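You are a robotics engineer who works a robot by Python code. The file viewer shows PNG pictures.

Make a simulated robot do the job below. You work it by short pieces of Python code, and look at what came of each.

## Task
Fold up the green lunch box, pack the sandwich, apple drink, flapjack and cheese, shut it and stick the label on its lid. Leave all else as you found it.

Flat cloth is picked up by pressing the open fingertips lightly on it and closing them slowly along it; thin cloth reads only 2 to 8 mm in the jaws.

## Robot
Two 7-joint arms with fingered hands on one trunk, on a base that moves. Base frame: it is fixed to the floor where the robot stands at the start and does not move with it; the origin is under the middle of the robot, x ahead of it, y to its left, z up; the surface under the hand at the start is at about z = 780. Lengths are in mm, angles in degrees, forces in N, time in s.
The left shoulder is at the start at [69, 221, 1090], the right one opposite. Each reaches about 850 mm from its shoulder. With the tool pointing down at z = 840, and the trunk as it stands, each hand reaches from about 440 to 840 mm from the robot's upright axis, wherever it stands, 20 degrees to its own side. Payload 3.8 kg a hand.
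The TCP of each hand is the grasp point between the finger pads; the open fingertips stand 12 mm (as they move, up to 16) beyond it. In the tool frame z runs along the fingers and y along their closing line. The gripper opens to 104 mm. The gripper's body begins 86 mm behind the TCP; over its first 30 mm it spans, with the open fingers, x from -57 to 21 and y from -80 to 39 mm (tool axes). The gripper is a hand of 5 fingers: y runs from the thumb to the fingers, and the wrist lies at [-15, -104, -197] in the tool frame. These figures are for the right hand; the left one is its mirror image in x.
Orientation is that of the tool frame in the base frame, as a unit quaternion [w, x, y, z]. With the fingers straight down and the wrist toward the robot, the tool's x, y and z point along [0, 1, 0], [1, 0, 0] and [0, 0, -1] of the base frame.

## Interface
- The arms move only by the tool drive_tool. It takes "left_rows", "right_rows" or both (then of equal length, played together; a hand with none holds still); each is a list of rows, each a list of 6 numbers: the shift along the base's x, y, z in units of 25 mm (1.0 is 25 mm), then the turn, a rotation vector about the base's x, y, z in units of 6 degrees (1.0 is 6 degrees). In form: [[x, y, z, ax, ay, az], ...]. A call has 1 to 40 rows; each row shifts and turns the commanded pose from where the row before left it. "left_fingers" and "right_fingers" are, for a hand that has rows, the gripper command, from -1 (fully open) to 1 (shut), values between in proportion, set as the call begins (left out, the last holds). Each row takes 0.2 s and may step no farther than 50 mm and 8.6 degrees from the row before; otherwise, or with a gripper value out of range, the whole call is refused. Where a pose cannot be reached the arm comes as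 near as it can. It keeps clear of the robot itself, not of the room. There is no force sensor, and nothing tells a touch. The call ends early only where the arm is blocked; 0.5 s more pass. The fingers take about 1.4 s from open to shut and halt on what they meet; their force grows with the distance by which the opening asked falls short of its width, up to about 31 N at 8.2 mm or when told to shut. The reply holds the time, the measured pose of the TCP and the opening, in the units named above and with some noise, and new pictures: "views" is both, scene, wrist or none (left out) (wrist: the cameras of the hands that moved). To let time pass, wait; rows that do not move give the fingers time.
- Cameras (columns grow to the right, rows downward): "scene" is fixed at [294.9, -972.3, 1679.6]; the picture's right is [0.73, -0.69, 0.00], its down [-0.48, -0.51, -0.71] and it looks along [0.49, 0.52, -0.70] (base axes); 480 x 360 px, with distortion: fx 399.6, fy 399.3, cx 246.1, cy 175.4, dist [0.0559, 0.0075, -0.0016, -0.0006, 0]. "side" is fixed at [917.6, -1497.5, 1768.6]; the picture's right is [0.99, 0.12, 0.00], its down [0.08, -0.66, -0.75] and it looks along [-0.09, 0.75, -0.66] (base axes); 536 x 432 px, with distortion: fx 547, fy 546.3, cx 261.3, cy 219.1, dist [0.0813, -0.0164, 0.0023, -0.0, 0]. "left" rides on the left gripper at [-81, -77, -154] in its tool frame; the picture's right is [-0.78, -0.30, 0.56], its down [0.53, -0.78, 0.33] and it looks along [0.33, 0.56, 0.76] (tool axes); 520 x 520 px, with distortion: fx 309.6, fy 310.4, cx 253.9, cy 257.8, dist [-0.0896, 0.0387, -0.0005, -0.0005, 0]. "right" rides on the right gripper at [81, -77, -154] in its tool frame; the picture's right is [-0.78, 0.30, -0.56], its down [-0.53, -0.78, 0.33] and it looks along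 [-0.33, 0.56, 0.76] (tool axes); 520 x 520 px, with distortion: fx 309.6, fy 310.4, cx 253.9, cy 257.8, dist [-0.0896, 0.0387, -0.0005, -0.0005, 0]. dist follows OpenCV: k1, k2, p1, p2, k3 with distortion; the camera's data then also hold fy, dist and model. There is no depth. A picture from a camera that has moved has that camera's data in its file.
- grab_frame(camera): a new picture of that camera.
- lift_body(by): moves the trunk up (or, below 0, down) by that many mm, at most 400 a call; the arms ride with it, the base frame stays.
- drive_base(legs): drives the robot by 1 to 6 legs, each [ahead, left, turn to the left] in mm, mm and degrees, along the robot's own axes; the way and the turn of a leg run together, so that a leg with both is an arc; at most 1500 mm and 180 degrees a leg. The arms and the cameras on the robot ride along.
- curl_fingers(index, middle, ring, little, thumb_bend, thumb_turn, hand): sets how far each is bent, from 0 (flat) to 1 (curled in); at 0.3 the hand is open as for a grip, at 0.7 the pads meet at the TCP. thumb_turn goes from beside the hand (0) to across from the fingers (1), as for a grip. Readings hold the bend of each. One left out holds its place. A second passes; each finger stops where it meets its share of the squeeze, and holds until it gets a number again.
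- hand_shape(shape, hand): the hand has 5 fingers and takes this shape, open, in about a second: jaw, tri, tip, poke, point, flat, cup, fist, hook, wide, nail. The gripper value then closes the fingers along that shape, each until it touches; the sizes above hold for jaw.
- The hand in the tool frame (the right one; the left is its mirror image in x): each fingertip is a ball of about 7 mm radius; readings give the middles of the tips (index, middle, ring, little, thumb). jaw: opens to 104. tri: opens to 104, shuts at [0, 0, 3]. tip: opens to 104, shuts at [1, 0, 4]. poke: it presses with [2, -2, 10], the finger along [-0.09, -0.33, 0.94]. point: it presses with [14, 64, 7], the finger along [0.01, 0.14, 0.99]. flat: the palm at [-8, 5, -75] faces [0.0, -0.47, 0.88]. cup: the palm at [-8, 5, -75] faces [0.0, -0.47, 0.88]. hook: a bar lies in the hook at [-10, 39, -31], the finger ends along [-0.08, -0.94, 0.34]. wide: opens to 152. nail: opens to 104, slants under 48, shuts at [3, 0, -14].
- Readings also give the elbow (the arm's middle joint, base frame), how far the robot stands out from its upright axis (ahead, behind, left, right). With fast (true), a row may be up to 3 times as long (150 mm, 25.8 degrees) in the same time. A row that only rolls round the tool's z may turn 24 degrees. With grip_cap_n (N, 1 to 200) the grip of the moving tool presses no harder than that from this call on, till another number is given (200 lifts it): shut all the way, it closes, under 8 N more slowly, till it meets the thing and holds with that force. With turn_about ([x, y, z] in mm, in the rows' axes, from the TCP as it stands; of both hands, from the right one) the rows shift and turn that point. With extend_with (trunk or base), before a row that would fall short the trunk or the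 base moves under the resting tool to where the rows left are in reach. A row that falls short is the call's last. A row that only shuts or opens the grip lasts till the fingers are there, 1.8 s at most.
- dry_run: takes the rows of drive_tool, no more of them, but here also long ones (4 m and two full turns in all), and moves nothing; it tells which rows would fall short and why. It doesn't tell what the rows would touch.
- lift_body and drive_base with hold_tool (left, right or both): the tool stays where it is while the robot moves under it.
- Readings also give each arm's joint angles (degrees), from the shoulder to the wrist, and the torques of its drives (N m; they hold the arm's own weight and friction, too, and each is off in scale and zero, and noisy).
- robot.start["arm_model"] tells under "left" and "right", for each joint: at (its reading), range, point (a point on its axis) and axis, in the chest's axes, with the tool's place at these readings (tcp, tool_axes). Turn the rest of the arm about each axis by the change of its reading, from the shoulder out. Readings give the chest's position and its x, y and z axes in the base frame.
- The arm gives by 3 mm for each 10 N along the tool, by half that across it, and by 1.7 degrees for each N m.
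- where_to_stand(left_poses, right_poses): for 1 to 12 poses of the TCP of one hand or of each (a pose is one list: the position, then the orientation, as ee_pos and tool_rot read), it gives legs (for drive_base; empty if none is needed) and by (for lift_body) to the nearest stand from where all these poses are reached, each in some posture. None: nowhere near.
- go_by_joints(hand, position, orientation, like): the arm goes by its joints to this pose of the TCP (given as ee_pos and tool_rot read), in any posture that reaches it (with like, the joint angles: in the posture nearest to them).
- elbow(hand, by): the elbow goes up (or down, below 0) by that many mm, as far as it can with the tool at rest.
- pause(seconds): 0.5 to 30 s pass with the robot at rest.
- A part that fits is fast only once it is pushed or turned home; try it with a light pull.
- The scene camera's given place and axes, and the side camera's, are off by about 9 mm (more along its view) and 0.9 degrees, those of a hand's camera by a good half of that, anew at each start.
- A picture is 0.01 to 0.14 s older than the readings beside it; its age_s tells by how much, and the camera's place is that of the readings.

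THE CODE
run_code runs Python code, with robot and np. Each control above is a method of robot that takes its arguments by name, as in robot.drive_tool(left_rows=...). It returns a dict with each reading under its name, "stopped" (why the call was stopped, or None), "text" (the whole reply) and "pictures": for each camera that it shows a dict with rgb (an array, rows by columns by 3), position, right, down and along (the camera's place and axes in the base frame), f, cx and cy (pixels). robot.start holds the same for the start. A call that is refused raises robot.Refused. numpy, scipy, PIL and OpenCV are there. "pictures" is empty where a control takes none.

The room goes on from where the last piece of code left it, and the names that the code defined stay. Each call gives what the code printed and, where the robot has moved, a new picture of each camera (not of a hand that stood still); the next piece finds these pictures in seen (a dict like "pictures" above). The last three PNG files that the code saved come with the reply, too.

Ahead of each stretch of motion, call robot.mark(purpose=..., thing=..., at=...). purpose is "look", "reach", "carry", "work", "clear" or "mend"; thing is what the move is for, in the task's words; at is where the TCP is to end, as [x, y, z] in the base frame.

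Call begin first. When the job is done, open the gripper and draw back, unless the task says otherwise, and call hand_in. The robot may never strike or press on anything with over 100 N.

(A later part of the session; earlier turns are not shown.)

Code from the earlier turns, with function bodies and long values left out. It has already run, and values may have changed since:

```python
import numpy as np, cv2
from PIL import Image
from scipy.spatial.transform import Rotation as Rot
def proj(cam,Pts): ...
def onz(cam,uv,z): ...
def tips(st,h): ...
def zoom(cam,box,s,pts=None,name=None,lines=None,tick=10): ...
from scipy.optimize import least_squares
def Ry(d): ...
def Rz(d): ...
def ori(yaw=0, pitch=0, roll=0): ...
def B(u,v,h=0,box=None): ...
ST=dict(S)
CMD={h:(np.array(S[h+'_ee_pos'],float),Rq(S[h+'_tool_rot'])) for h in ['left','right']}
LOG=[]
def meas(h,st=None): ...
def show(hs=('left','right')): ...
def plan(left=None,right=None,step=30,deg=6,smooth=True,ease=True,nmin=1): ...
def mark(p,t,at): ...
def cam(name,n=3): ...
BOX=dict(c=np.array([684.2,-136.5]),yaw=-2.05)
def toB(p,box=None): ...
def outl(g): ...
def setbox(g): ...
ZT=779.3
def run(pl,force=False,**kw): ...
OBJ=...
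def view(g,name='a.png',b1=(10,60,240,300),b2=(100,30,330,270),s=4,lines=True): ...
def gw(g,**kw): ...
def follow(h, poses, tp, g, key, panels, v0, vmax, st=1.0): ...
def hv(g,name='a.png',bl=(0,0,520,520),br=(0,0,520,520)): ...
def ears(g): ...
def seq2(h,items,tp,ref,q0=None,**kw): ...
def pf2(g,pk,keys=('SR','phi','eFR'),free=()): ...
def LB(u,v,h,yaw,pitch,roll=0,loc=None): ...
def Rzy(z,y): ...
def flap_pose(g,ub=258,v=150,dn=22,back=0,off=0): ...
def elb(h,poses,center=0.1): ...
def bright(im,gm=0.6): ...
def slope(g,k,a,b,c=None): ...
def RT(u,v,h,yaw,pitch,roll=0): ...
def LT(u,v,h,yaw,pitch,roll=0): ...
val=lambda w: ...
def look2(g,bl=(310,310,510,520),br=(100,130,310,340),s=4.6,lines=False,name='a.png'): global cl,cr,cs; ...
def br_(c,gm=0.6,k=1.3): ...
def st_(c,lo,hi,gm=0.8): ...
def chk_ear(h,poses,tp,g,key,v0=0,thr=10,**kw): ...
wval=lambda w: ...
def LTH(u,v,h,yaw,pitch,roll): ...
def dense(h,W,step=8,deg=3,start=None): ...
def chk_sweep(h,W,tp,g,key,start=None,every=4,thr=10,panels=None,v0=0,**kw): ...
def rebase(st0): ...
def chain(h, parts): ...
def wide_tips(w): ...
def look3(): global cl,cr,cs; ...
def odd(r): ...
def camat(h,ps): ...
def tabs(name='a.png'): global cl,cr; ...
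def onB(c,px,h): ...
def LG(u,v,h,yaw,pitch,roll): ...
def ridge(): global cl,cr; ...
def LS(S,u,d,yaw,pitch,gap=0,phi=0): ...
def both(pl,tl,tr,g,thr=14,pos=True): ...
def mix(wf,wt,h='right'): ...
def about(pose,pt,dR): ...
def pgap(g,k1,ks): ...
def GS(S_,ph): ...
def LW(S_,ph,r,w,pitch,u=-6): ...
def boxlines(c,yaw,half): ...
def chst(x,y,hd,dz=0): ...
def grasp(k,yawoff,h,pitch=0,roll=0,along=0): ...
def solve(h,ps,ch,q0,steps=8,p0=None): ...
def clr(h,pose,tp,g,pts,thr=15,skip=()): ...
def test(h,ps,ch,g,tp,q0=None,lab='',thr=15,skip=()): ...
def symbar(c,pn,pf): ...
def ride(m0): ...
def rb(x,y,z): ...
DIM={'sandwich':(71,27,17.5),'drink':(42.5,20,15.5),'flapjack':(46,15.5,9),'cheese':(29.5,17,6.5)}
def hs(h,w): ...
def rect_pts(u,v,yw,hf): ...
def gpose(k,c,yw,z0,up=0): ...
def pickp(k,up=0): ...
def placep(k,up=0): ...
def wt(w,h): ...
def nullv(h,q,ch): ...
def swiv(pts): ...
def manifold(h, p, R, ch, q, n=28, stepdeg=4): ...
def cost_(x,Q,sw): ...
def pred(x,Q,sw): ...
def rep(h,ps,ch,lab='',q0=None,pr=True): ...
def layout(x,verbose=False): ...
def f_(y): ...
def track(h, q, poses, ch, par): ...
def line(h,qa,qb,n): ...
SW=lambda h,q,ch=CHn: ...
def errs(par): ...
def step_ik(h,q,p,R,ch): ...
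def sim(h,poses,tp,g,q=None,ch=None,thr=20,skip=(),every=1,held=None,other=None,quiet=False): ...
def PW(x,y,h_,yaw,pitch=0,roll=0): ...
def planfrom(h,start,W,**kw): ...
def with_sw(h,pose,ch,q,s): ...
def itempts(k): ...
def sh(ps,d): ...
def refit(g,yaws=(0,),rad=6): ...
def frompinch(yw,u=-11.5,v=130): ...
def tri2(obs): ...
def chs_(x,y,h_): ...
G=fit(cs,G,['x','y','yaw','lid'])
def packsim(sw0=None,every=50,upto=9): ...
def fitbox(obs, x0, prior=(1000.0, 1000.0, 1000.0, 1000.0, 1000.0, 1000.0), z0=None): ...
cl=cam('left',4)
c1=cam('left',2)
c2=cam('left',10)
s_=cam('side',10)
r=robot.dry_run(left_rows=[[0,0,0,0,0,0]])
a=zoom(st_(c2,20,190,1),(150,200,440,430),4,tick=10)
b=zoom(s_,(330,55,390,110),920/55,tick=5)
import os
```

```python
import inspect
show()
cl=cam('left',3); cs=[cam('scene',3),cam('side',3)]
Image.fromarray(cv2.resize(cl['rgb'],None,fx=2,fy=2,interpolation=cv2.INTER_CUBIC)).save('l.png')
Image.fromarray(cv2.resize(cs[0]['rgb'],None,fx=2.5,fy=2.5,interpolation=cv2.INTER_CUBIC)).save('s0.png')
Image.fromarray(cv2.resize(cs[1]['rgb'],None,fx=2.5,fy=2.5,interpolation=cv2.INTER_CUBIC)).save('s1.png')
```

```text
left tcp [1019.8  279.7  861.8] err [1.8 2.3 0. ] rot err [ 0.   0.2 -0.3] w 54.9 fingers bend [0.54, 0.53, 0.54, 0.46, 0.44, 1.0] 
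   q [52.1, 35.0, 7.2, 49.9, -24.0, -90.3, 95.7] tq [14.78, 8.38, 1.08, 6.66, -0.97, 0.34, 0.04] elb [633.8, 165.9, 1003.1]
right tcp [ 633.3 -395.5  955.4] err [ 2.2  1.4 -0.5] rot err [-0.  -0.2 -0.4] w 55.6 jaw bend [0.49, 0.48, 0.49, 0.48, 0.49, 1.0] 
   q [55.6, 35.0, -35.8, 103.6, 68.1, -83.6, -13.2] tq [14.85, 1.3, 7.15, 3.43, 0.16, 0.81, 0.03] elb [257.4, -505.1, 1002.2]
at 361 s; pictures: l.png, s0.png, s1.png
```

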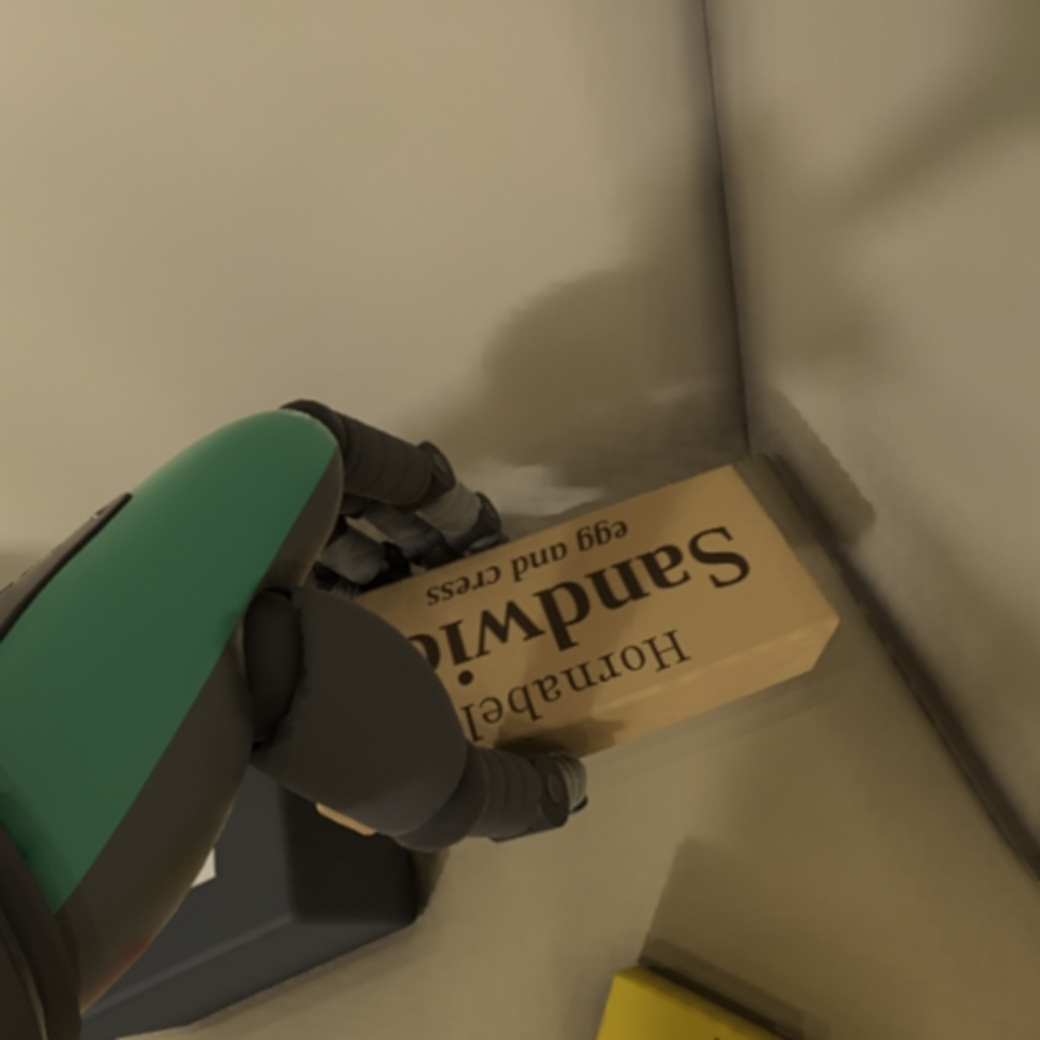

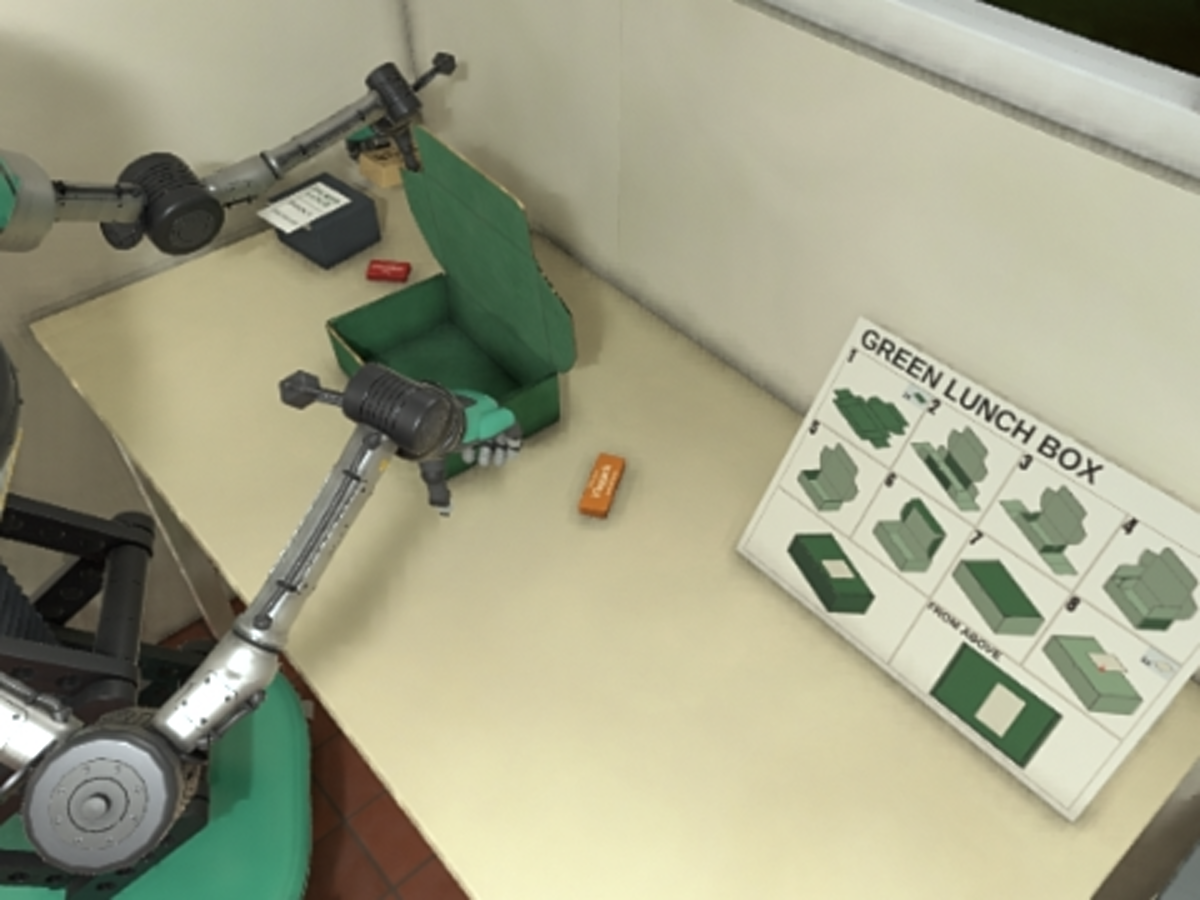

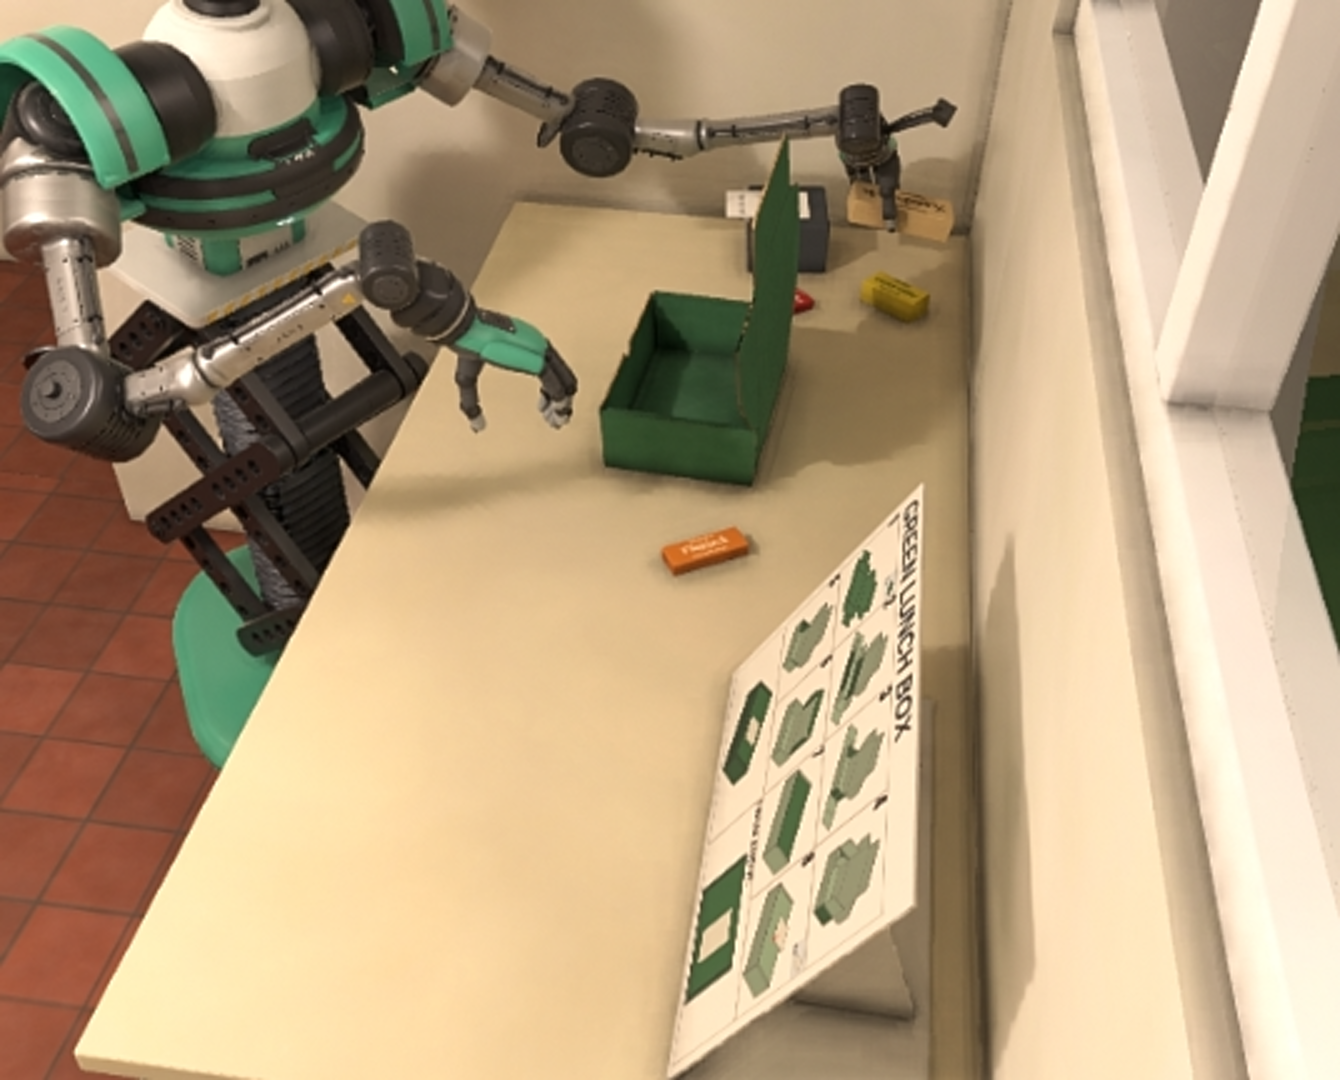

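```python
a=zoom(cl,(130,200,450,440),4,tick=10); Image.fromarray(a).save('a.png')
b=zoom(cs[1],(325,60,395,110),14,tick=5); Image.fromarray(b).save('b.png')
```

```text
at 361 s; pictures: a.png, b.png
```

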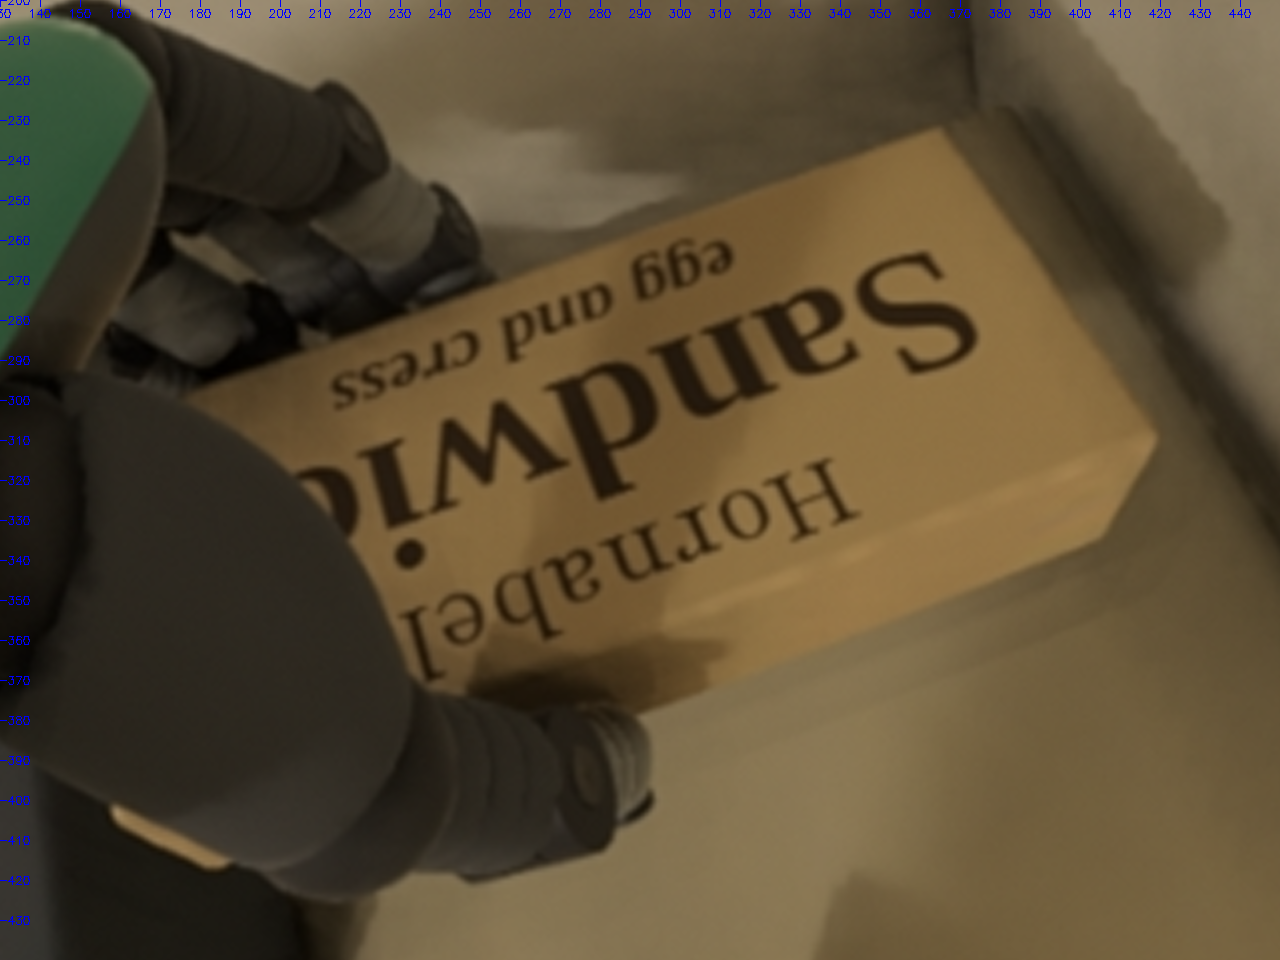

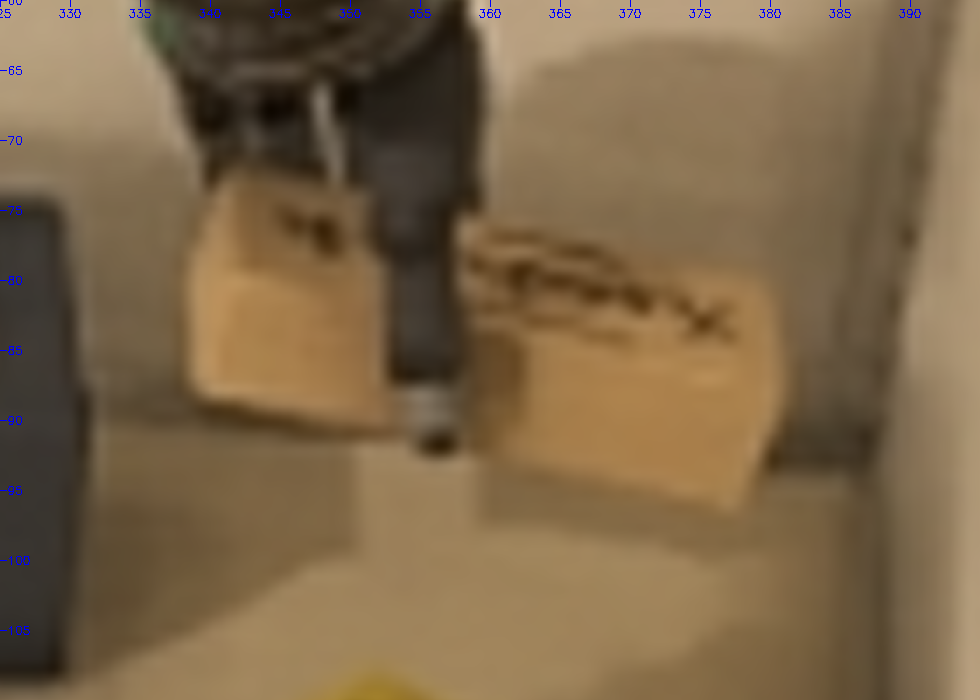

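```python
def fit6(obs,x0,dims,pr=None):
    def f(x):
        R=Rot.from_rotvec(np.radians(x[3:6])).as_matrix(); r=[]
        for c,s,px,w in obs:
            p=x[:3]+R@(np.array(s)*np.array(dims)); r+=list(w*(proj(c,np.array([p]))[0]-px))
        if pr is not None: r+=list((x-x0)/np.array(pr))
        return np.array(r)
    s=least_squares(f,np.array(x0,float)); print('fit',np.round(s.x,1),'res',np.round(s.fun,1)); return s.x
o=np.array([1,2.5])
for off in (o*0,o,-o):
    obs=[(cl,(1,1,1),np.array((365.5,231.5))+off,1),(cl,(1,-1,1),np.array((419.5,309))+off,1),(cl,(1,-1,-1),np.array((405.5,334))+off,1),(cl,(-1,-1,1),np.array((157.5,404.5))+off,1),(cl,(-1,-1,-1),np.array((184,417))+off,1)]
    xs=fit6(obs,[1036,275,858,0,10,0],(69.5,28.5,16.5))
obs2=[(cs[1],(-1,-1,1),(338,80),1),(cs[1],(-1,-1,-1),(338.5,88.7),1),(cs[1],(1,-1,-1),(378,96.7),1),(cs[1],(1,-1,1),(381.5,87.5),1),(cs[1],(1,1,1),(380,79.5),1),(cs[1],(-1,1,1),(340.7,72),1)]
xs2=fit6(obs2,xs,(69.5,28.5,16.5),pr=(10,3,10,20,20,20))
xs=fit6([(c,s,np.array(p)+0,w) for c,s,p,w in obs]+obs2,xs,(69.5,28.5,16.5))
print(tips(ST,'left'))
```

```text
fit [1031.6  273.8  855.2    0.    10.5    2.5] res [-0.8 -0.2  0.1 -0.   0.6  0.5  0.8  0.2 -0.8 -0.5]
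fit [1031.6  272.6  854.2   -0.4   10.5    2.5] res [-1.  -0.2  0.2  0.   0.7  0.4  0.8  0.2 -0.9 -0.5]
fit [1031.7  275.1  856.2    0.4   10.5    2.5] res [-0.7 -0.2  0.1 -0.1  0.6  0.5  0.7  0.3 -0.8 -0.5]
fit [1029.9  274.9  857.1    0.8    6.6   -1.8] res [ 1.7  0.1 -0.8  0.1 -0.2 -0.6 -1.1  0.   0.5 -0.   0.   0.3 -0.2 -0.1  0.1  0.  -0.2 -0.2]
fit [1031.3  275.   856.1    0.3    9.4    2.1] res [-1.  -0.6 -0.5  0.2  1.   0.6  0.2  0.4 -0.4 -0.7  3.2  0.2  0.1  0.2  0.2 -0.1 -0.2  0.5  0.2  0.5  0.3  0.3]
[[1025.6  308.1  861.5]
 [1009.2  310.   858.8]
 [ 992.2  306.8  856.5]
 [ 973.9  318.9  865.8]
 [1022.8  237.9  856.1]]
at 361 s; pictures: none, as the robot has not moved
```

```python
for r in LOG[-7:]: print(r.get('time',r.get('clock')), r.get('left_ee_pos'), r.get('left_width'), r.get('left_bend'), r.get('left_shape'))
xs=np.array([1031.6,274,855.5,0,10.5,2.5]); Rs=Rot.from_rotvec(np.radians(xs[3:])).as_matrix()
pL,RL=meas('left'); hf=np.array(DIM['sandwich'])
Psw=np.array([(a,b,c) for a in np.linspace(-1,1,5) for b in (-1,1) for c in (-1,1)])*hf
heldS=(xs[:3]+Psw@Rs.T-pL)@RL; cS=(xs[:3]-pL)@RL; print('centre in tool',cS)
OBJ.pop('sandwich',None)
tpS=np.array(ST['left_fingertips'],float); print(tpS)
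print(BOX)
for ro in (-15,-20,-25):
    R_=ori(BOX['yaw']-1,5,ro); c_=B(20,-37,2.7+16.5); p_=c_-R_@cS
    print('roll',ro,'tcp',toB(p_),'tips',np.round(toB(p_+tpS@R_.T)).tolist())
    W=toB(p_+heldS@R_.T); print('  item range',W.min(0),W.max(0))
    pk=CMD['left']; pc=(p_,R_)
    Wp=[(pk[0]+[-14,-22,45],ori(84,5,-15)),PW(885,185,142,32,5,-17),PW(815,70,134,-6,5,ro),sh(pc,[-22,35,103]),sh(pc,[-8,0,50]),sh(pc,[0,0,0])]
    pl=plan(left=Wp,step=35,deg=7); print(len(pl['left']))
    sim('left',pl['left'],tpS,G,thr=18,held=heldS,every=50,other=('right',meas('right'),np.array(ST['right_fingertips'])))
```

```text
345.0 [800.7, 5.6, 869.9] 87.4 [0.37, 0.38, 0.38, 0.39, 0.36, 0.99] wide
349.1 [799.5, 12.3, 870.5] 87.4 [0.37, 0.38, 0.38, 0.39, 0.36, 0.99] wide
354.6 [998.7, 265.0, 901.5] 87.4 [0.37, 0.38, 0.38, 0.39, 0.36, 0.99] wide
356.4 [1024.7, 279.6, 796.6] 87.4 [0.37, 0.38, 0.38, 0.39, 0.36, 0.99] wide
358.5 [1024.5, 280.1, 797.0] 61.5 [0.54, 0.5, 0.53, 0.3, 0.41, 0.99] wide
359.5 [1024.5, 279.8, 796.8] 54.9 [0.54, 0.53, 0.54, 0.46, 0.44, 0.99] fingers
360.9 [1019.8, 279.7, 861.8] 54.9 [0.54, 0.53, 0.54, 0.46, 0.44, 1.0] fingers
centre in tool [-9.7 -6.7  8.5]
[[ -6.1  28.    4.4]
 [ 10.4  30.4   3. ]
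 [ 27.5  27.7   0.7]
 [ 42.6  41.3 -11.8]
 [ -0.6 -42.2   2.4]]
{'c': array([ 798.6, -123.7]), 'yaw': -5.074528450451013}
roll -15 tcp [ 26.2 -25.4  25.4] tips [[54.0, -32.0, 25.0], [57.0, -16.0, 22.0], [54.0, 1.0, 20.0], [67.0, 19.0, 29.0], [-16.0, -27.0, 20.0]]
  item range [  -8.9 -109.    -9.6] [48.9 35.  48. ]
25
0 [1014, 270, 880] m21(j6) d574 sw20 elb [626, 169, 995]  
21 [806, -139, 889] m24(j4) d364 sw26 elb [521, 162, 897] lid/mid4:16 
22 [814, -151, 854] m29(j4) d387 sw26 elb [515, 158, 893] lid/mid4:10 item-IR:13
23 [820, -151, 822] m33(j4) d403 sw26 elb [507, 162, 890] K/mid5:7 lid/mid4:8 item-IR:14 item-table:8
24 [822, -151, 805] m35(j4) d412 sw26 elb [502, 163, 888] base/th8:9 K/mid5:4 lid/mid3:11 table/th8:12 item-IR:14 item-table:-10
roll -20 tcp [ 26.2 -24.9  24.4] tips [[54.0, -32.0, 25.0], [57.0, -16.0, 21.0], [54.0, 1.0, 17.0], [67.0, 20.0, 24.0], [-16.0, -27.0, 19.0]]
  item range [  -8.9 -108.4   -3.7] [48.9 34.4 42.1]
24
0 [1014, 270, 881] m21(j6) d573 sw20 elb [626, 169, 995]  
11 [845, 139, 918] m18(j4) d339 sw29 elb [450, 255, 904]  item-dL:14
20 [805, -136, 891] m22(j4) d358 sw24 elb [506, 164, 890] lid/mid4:17 
21 [814, -151, 855] m28(j4) d382 sw23 elb [500, 159, 886] lid/mid4:10 item-IR:14
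22 [820, -151, 822] m32(j4) d399 sw23 elb [491, 162, 883] K/mid5:7 lid/mid4:8 item-IR:14 item-table:15
23 [822, -151, 804] m34(j4) d409 sw23 elb [487, 163, 882] base/ring8:7 K/mid5:4 lid/mid3:12 table/ring8:9 item-IR:14 item-table:-4
roll -25 tcp [ 26.2 -24.5  23.3] tips [[54.0, -31.0, 24.0], [57.0, -16.0, 19.0], [54.0, 1.0, 13.0], [67.0, 20.0, 19.0], [-16.0, -27.0, 18.0]]
  item range [  -8.9 -107.2    2.3] [48.9 33.2 36.1]
25
0 [1014, 270, 880] m21(j6) d573 sw20 elb [626, 169, 995]  
21 [806, -138, 887] m22(j4) d357 sw20 elb [488, 161, 882] lid/mid4:17 
22 [815, -150, 853] m28(j4) d381 sw20 elb [482, 156, 879] K/mid5:17 lid/mid4:11 item-IR:15
23 [820, -150, 820] m32(j4) d398 sw20 elb [474, 159, 877] K/mid5:7 lid/mid4:9 item-IR:15
24 [823, -150, 803] m34(j4) d408 sw20 elb [470, 160, 875] base/ring8:3 K/mid5:3 lid/mid3:14 table/ring8:6 item-IR:16 item-table:2
at 361 s; pictures: none, as the robot has not moved
```

```python
R_=ori(BOX['yaw']-1,5,-20); c_=B(18,-36,2.7+16.5); pcS=(c_-R_@cS-[0,0,0.8],R_)
pk=CMD['left']
Wp=[(pk[0]+[-14,-22,45],ori(84,5,-15)),PW(880,185,142,32,5,-17),PW(810,70,134,-6,5,-20),sh(pcS,[-20,35,103]),sh(pcS,[-7,0,52])]
pl=plan(left=Wp,step=33,deg=7); print(len(pl['left']))
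sim('left',pl['left'],tpS,G,thr=18,held=heldS,every=50)
mark('carry','sandwich',pcS[0])
r=run(pl); show(['left'])
cl=cam('left',3); cs=[cam('scene',3),cam('side',3)]
pL,RL=meas('left'); cN=pL+RL@cS
a=zoom(cl,(0,0,520,520),2,lines=outl(G),tick=50); Image.fromarray(a).save('a.png')
view(G,'b.png',b1=(60,40,260,240),b2=(170,30,370,230),s=4.5)
```

```text
23
0 [1014, 270, 880] m21(j6) d574 sw20 elb [626, 169, 996]  
21 [809, -142, 872] m25(j4) d369 sw23 elb [501, 163, 887] lid/mid4:15 
22 [814, -150, 855] m28(j4) d382 sw23 elb [499, 159, 886] lid/mid4:11 item-IR:15
left tcp [ 814.3 -148.3  855. ] err [0.7 1.4 0.1] rot err [-0.1 -0.  -0.1] w 54.7 fingers bend [0.54, 0.53, 0.54, 0.46, 0.44, 1.0] 
   q [17.2, 21.5, -9.4, 115.6, 9.3, -76.5, 49.4] tq [10.61, 2.03, 3.64, 6.69, -0.42, 1.09, 0.03] elb [495.7, 165.0, 886.5]
at 366 s; pictures: scene, left, side, a.png, b.png
```

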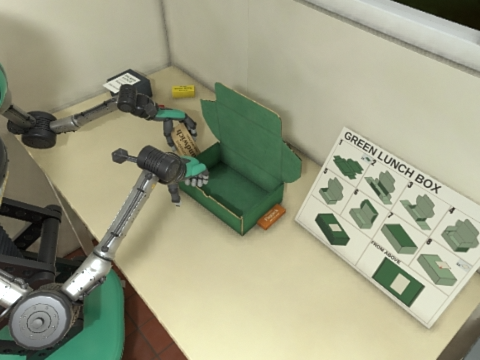

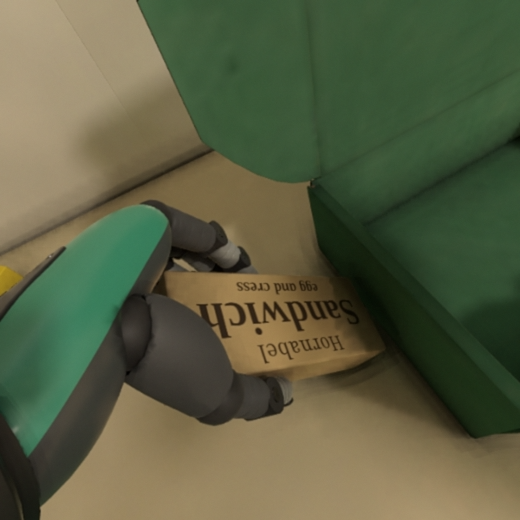

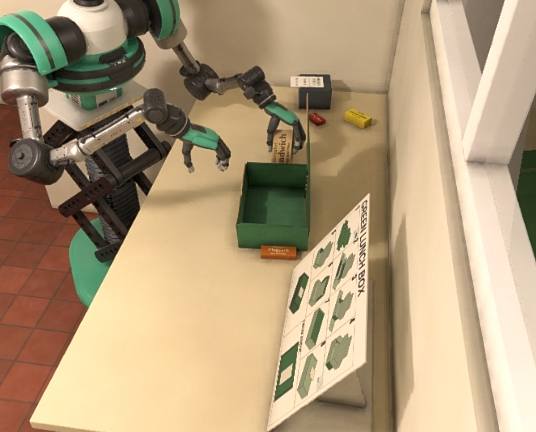

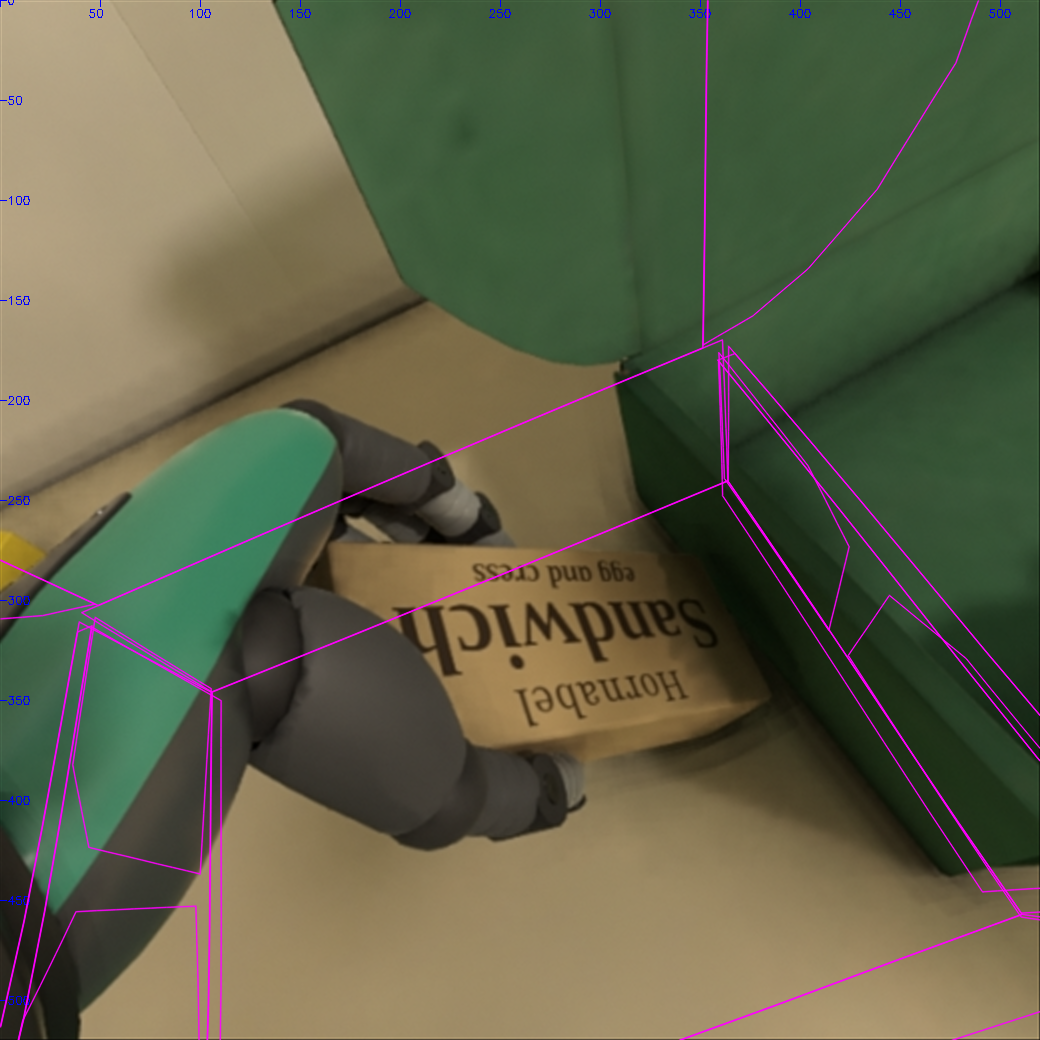

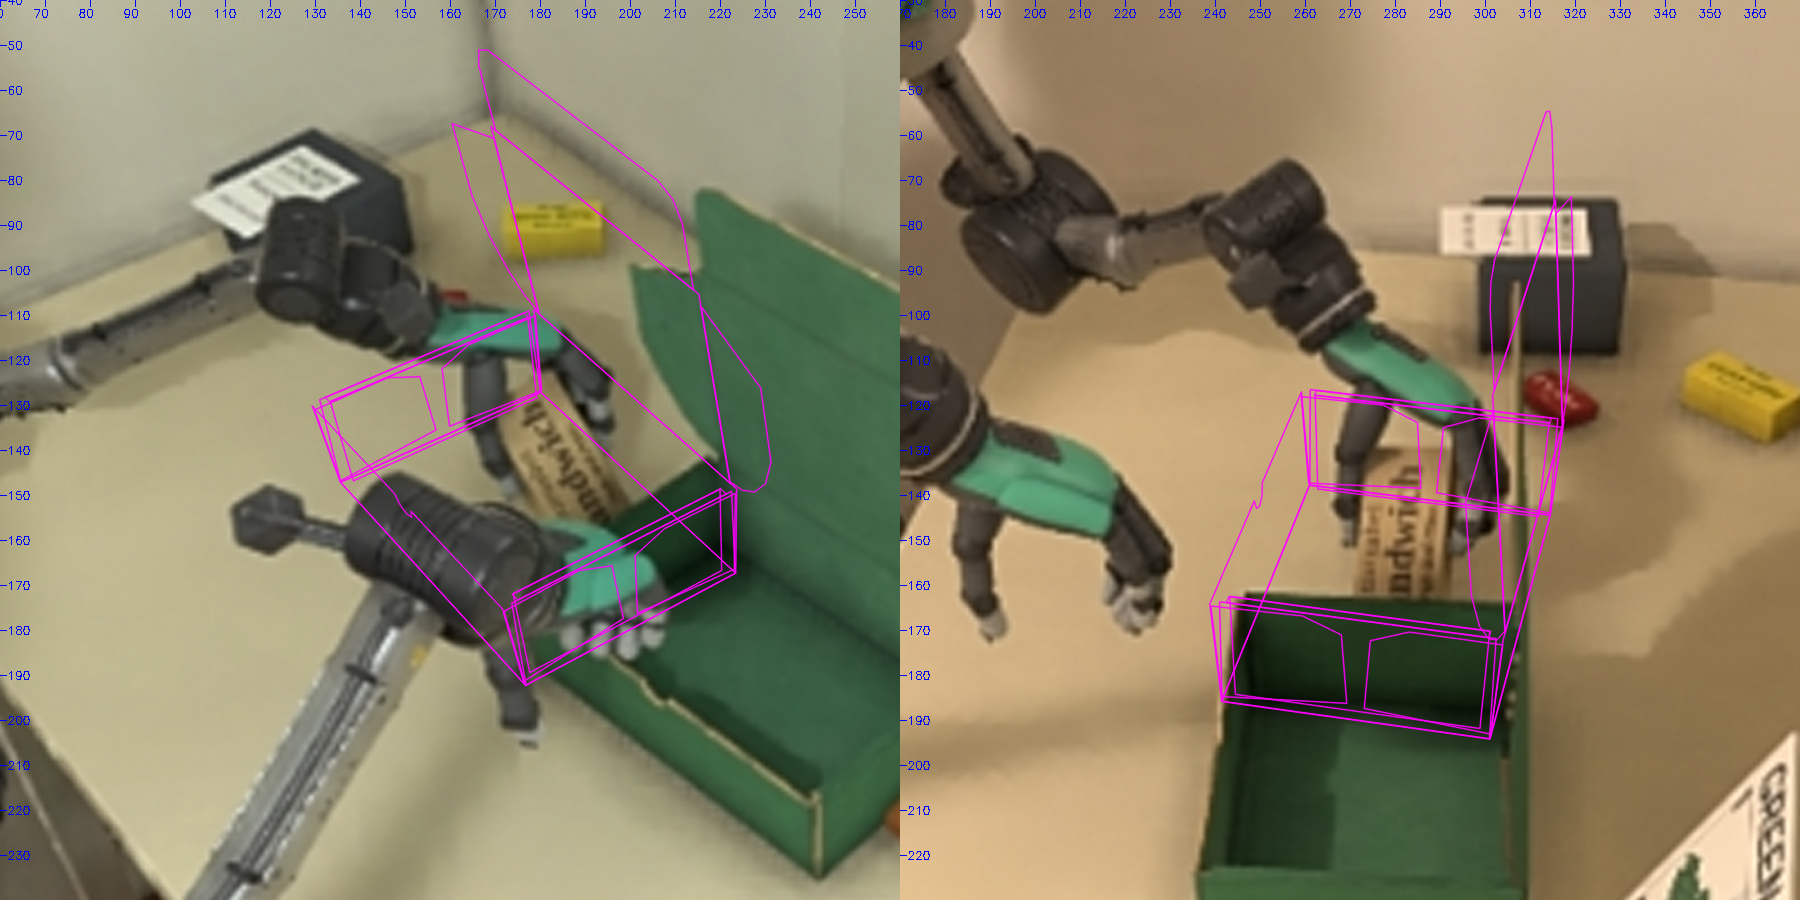

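```python
a=zoom(cs[0],(150,60,390,280),4.5,tick=10); Image.fromarray(a).save('a.png')
b=zoom(cs[1],(210,80,390,300),5,tick=10); Image.fromarray(b).save('b.png')
c=zoom(cl,(130,200,450,440),4,tick=10); Image.fromarray(c).save('c.png')
```

```text
at 366 s; pictures: a.png, b.png, c.png
```

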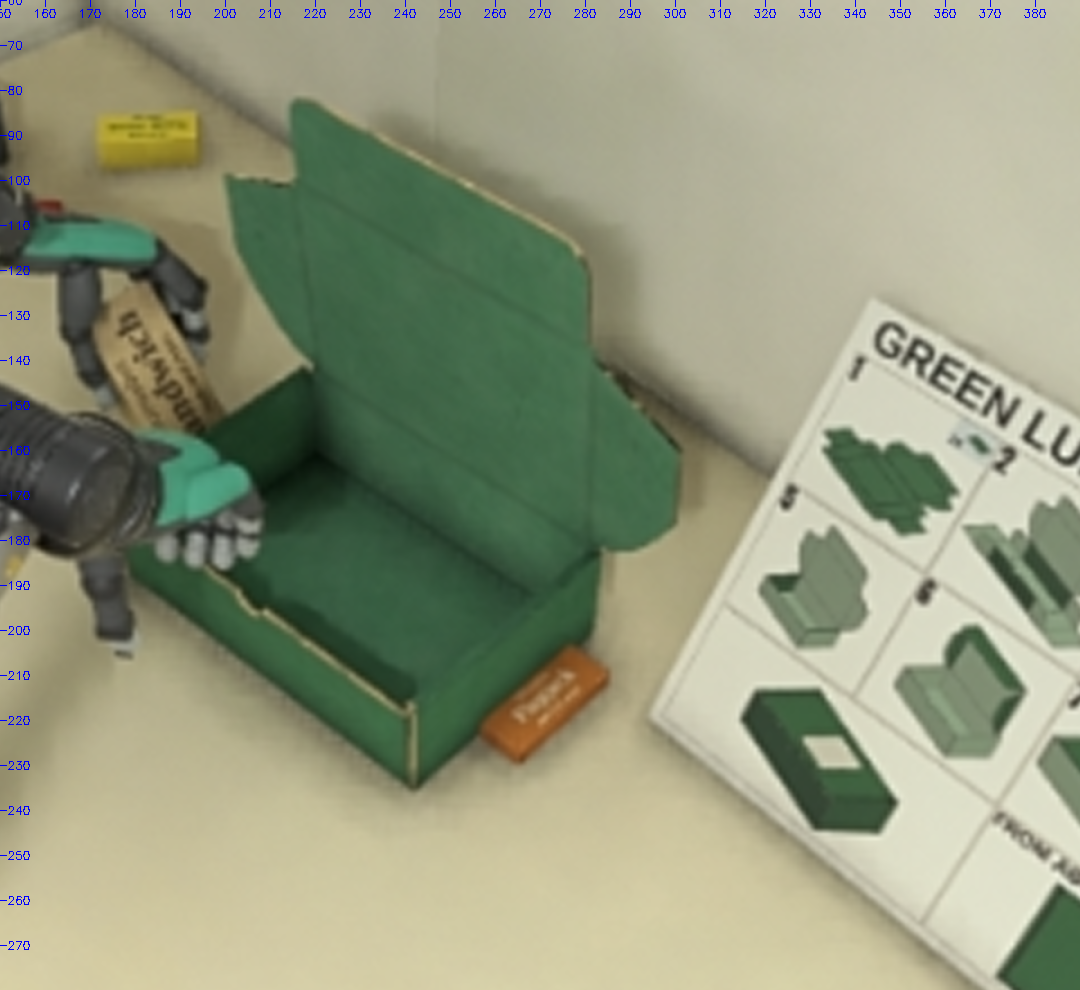

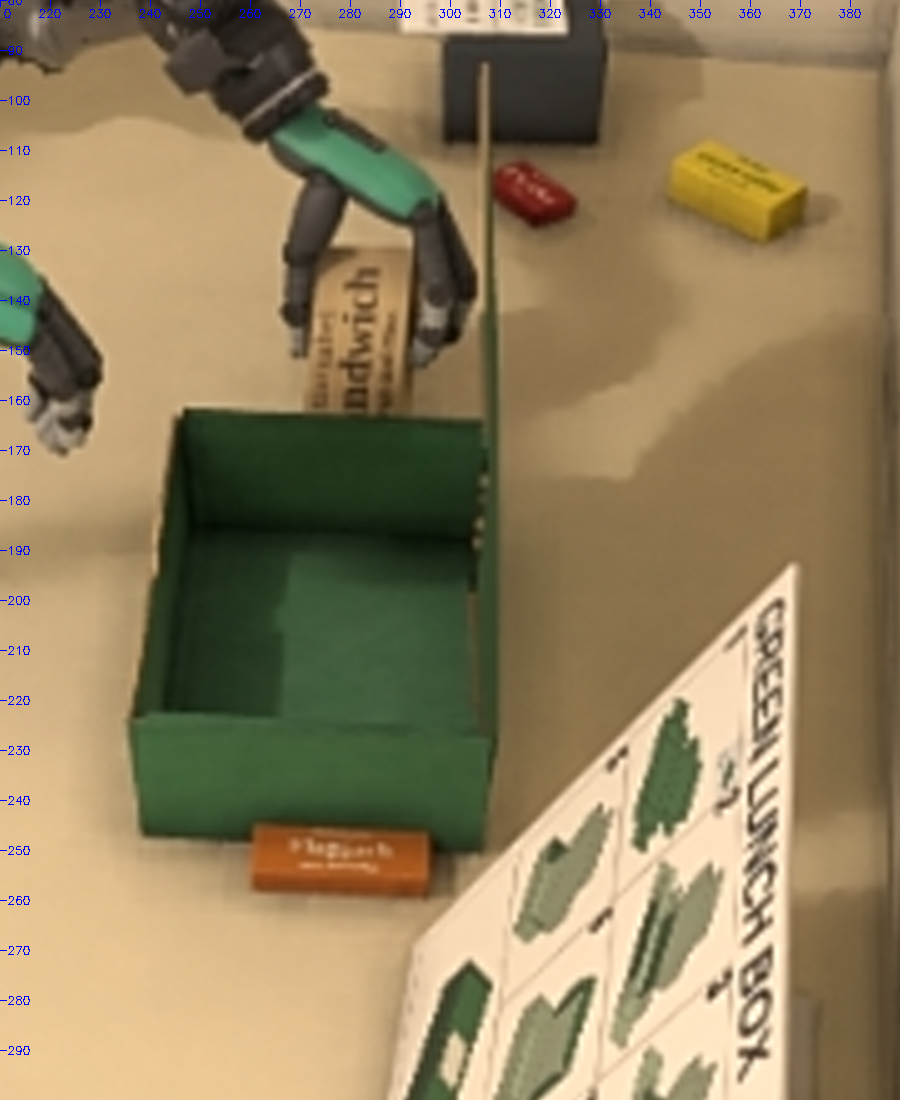

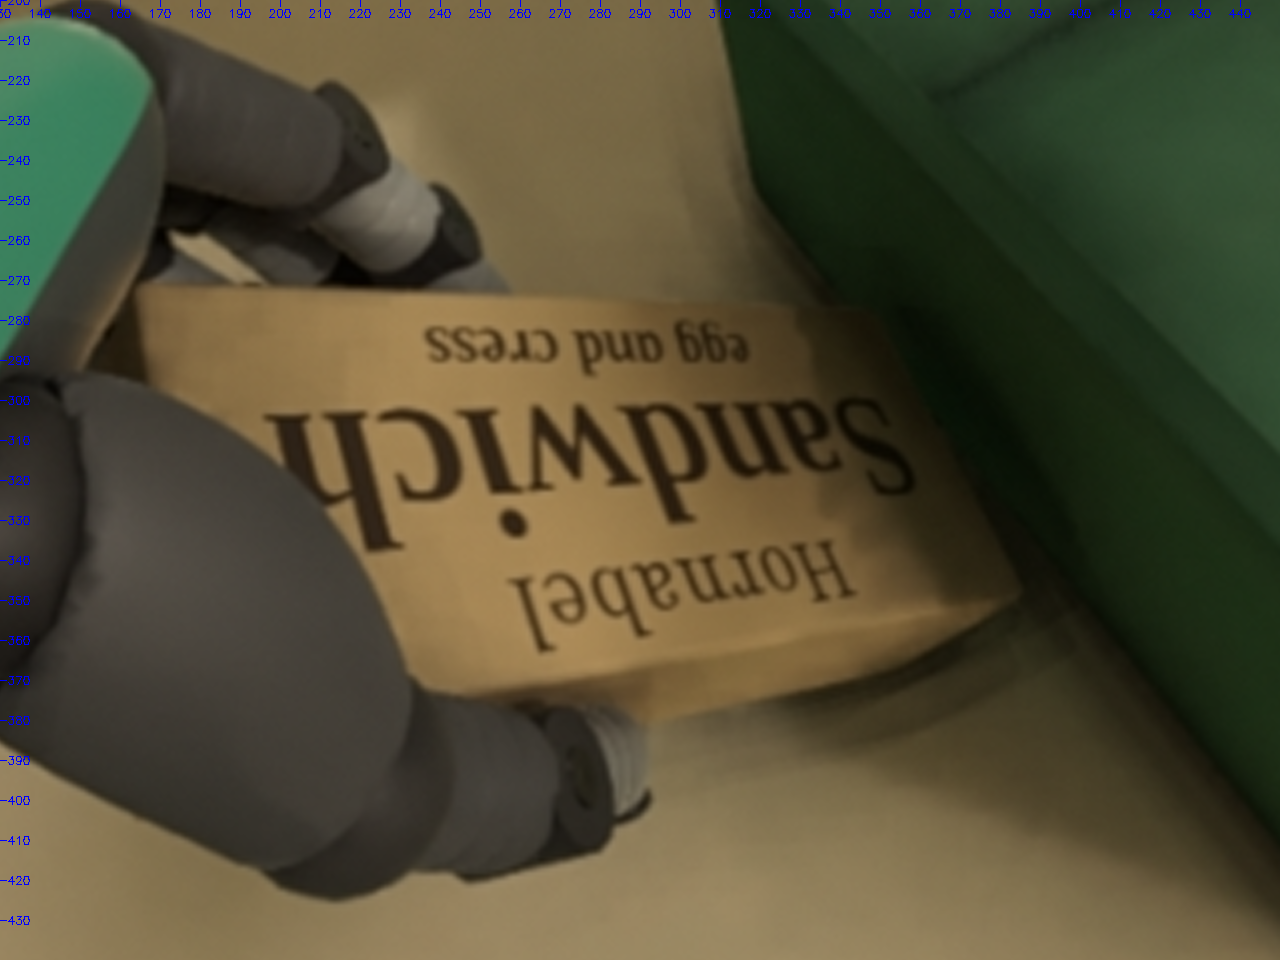

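```python
print(onz(cs[0],np.array([[242,235.]]),ZT),onz(cs[1],np.array([[238.5,246.5],[306.5,250.]]),ZT))
g_=gw(G,x=815,y=-350,yaw=2)
G=refit(g_,yaws=(0,-3,3),rad=6); setbox(G)
view(G,'b.png',b1=(150,60,350,260),b2=(190,80,390,280),s=4.5)
obs=[(cl,(1,1,1),(350,276.5),0.6),(cl,(1,-1,1),(385.5,348),1),(cl,(1,-1,-1),(350,369.5),0.5),(cl,(-1,1,1),(164.5,271),1),
     (cs[1],(-1,-1,1),(274,129.3),1),(cs[1],(-1,1,1),(292.5,129.5),1),(cs[0],(-1,1,1),(179.5,122.5),1),(cs[0],(-1,-1,1),(171.5,129.5),0.5)]
r0=np.degrees(Rot.from_matrix(Rz(-95)@Ry(40)).as_rotvec())
xs=fit6(obs,[807,-160,845,*r0],(69.5,28.5,16.5))
Rs=Rot.from_rotvec(np.radians(xs[3:])).as_matrix(); print(Rot.from_matrix(Rs).as_euler('ZYX',degrees=True))
W=xs[:3]+Psw@Rs.T; print('low',W[:,2].min()-ZT,'high',W[:,2].max()-ZT, toB(W)[:,1].min())
T_=tips(ST,'left'); print('tips in item frame',np.round((T_-xs[:3])@Rs,1))
def lines6(x,dims):
    R=Rot.from_rotvec(np.radians(x[3:6])).as_matrix(); return [[x[:3]+R@p for p in np.array(L)] for L in boxlines((0,0,0),0,dims)]
a=zoom(cl,(0,0,520,520),2,lines=outl(G)+lines6(xs,(69.5,28.5,16.5)),tick=50); Image.fromarray(a).save('a.png')
```

```text
[[ 735.6 -497.2  779.3]] [[ 731.8 -495.9  779.3]
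 [ 905.6 -485.3  779.3]]
475 edge pts, med 0.73 {'x': 810.5, 'y': -359.9, 'yaw': 3.9}
475 edge pts, med 0.74 {'x': 810.5, 'y': -359.8, 'yaw': 3.9}
470 edge pts, med 0.74 {'x': 810.5, 'y': -359.8, 'yaw': 3.9}
466 edge pts, med 0.5 {'x': 809.8, 'y': -360.0, 'yaw': 4.0, 'lid': 8.0}
fit [ 807.9 -158.5  841.6   42.2   27.2  -87.4] res [-1.   0.   0.2  0.8  0.8 -1.4 -0.3 -0.1 -0.9  0.2 -0.3  0.2  2.9  0.2 -2.3  1. ]
[-88.4  44.2  10.7]
low -1.8558866684326176 high 126.55041277431394 135.03825953855633
tips in item frame [[ -9.4  35.1   3.4]
 [-17.7  36.9 -11. ]
 [-27.1  33.6 -25.3]
 [-44.6  47.  -34.4]
 [-14.9 -34.1   0.4]]
at 366 s; pictures: b.png, a.png
```

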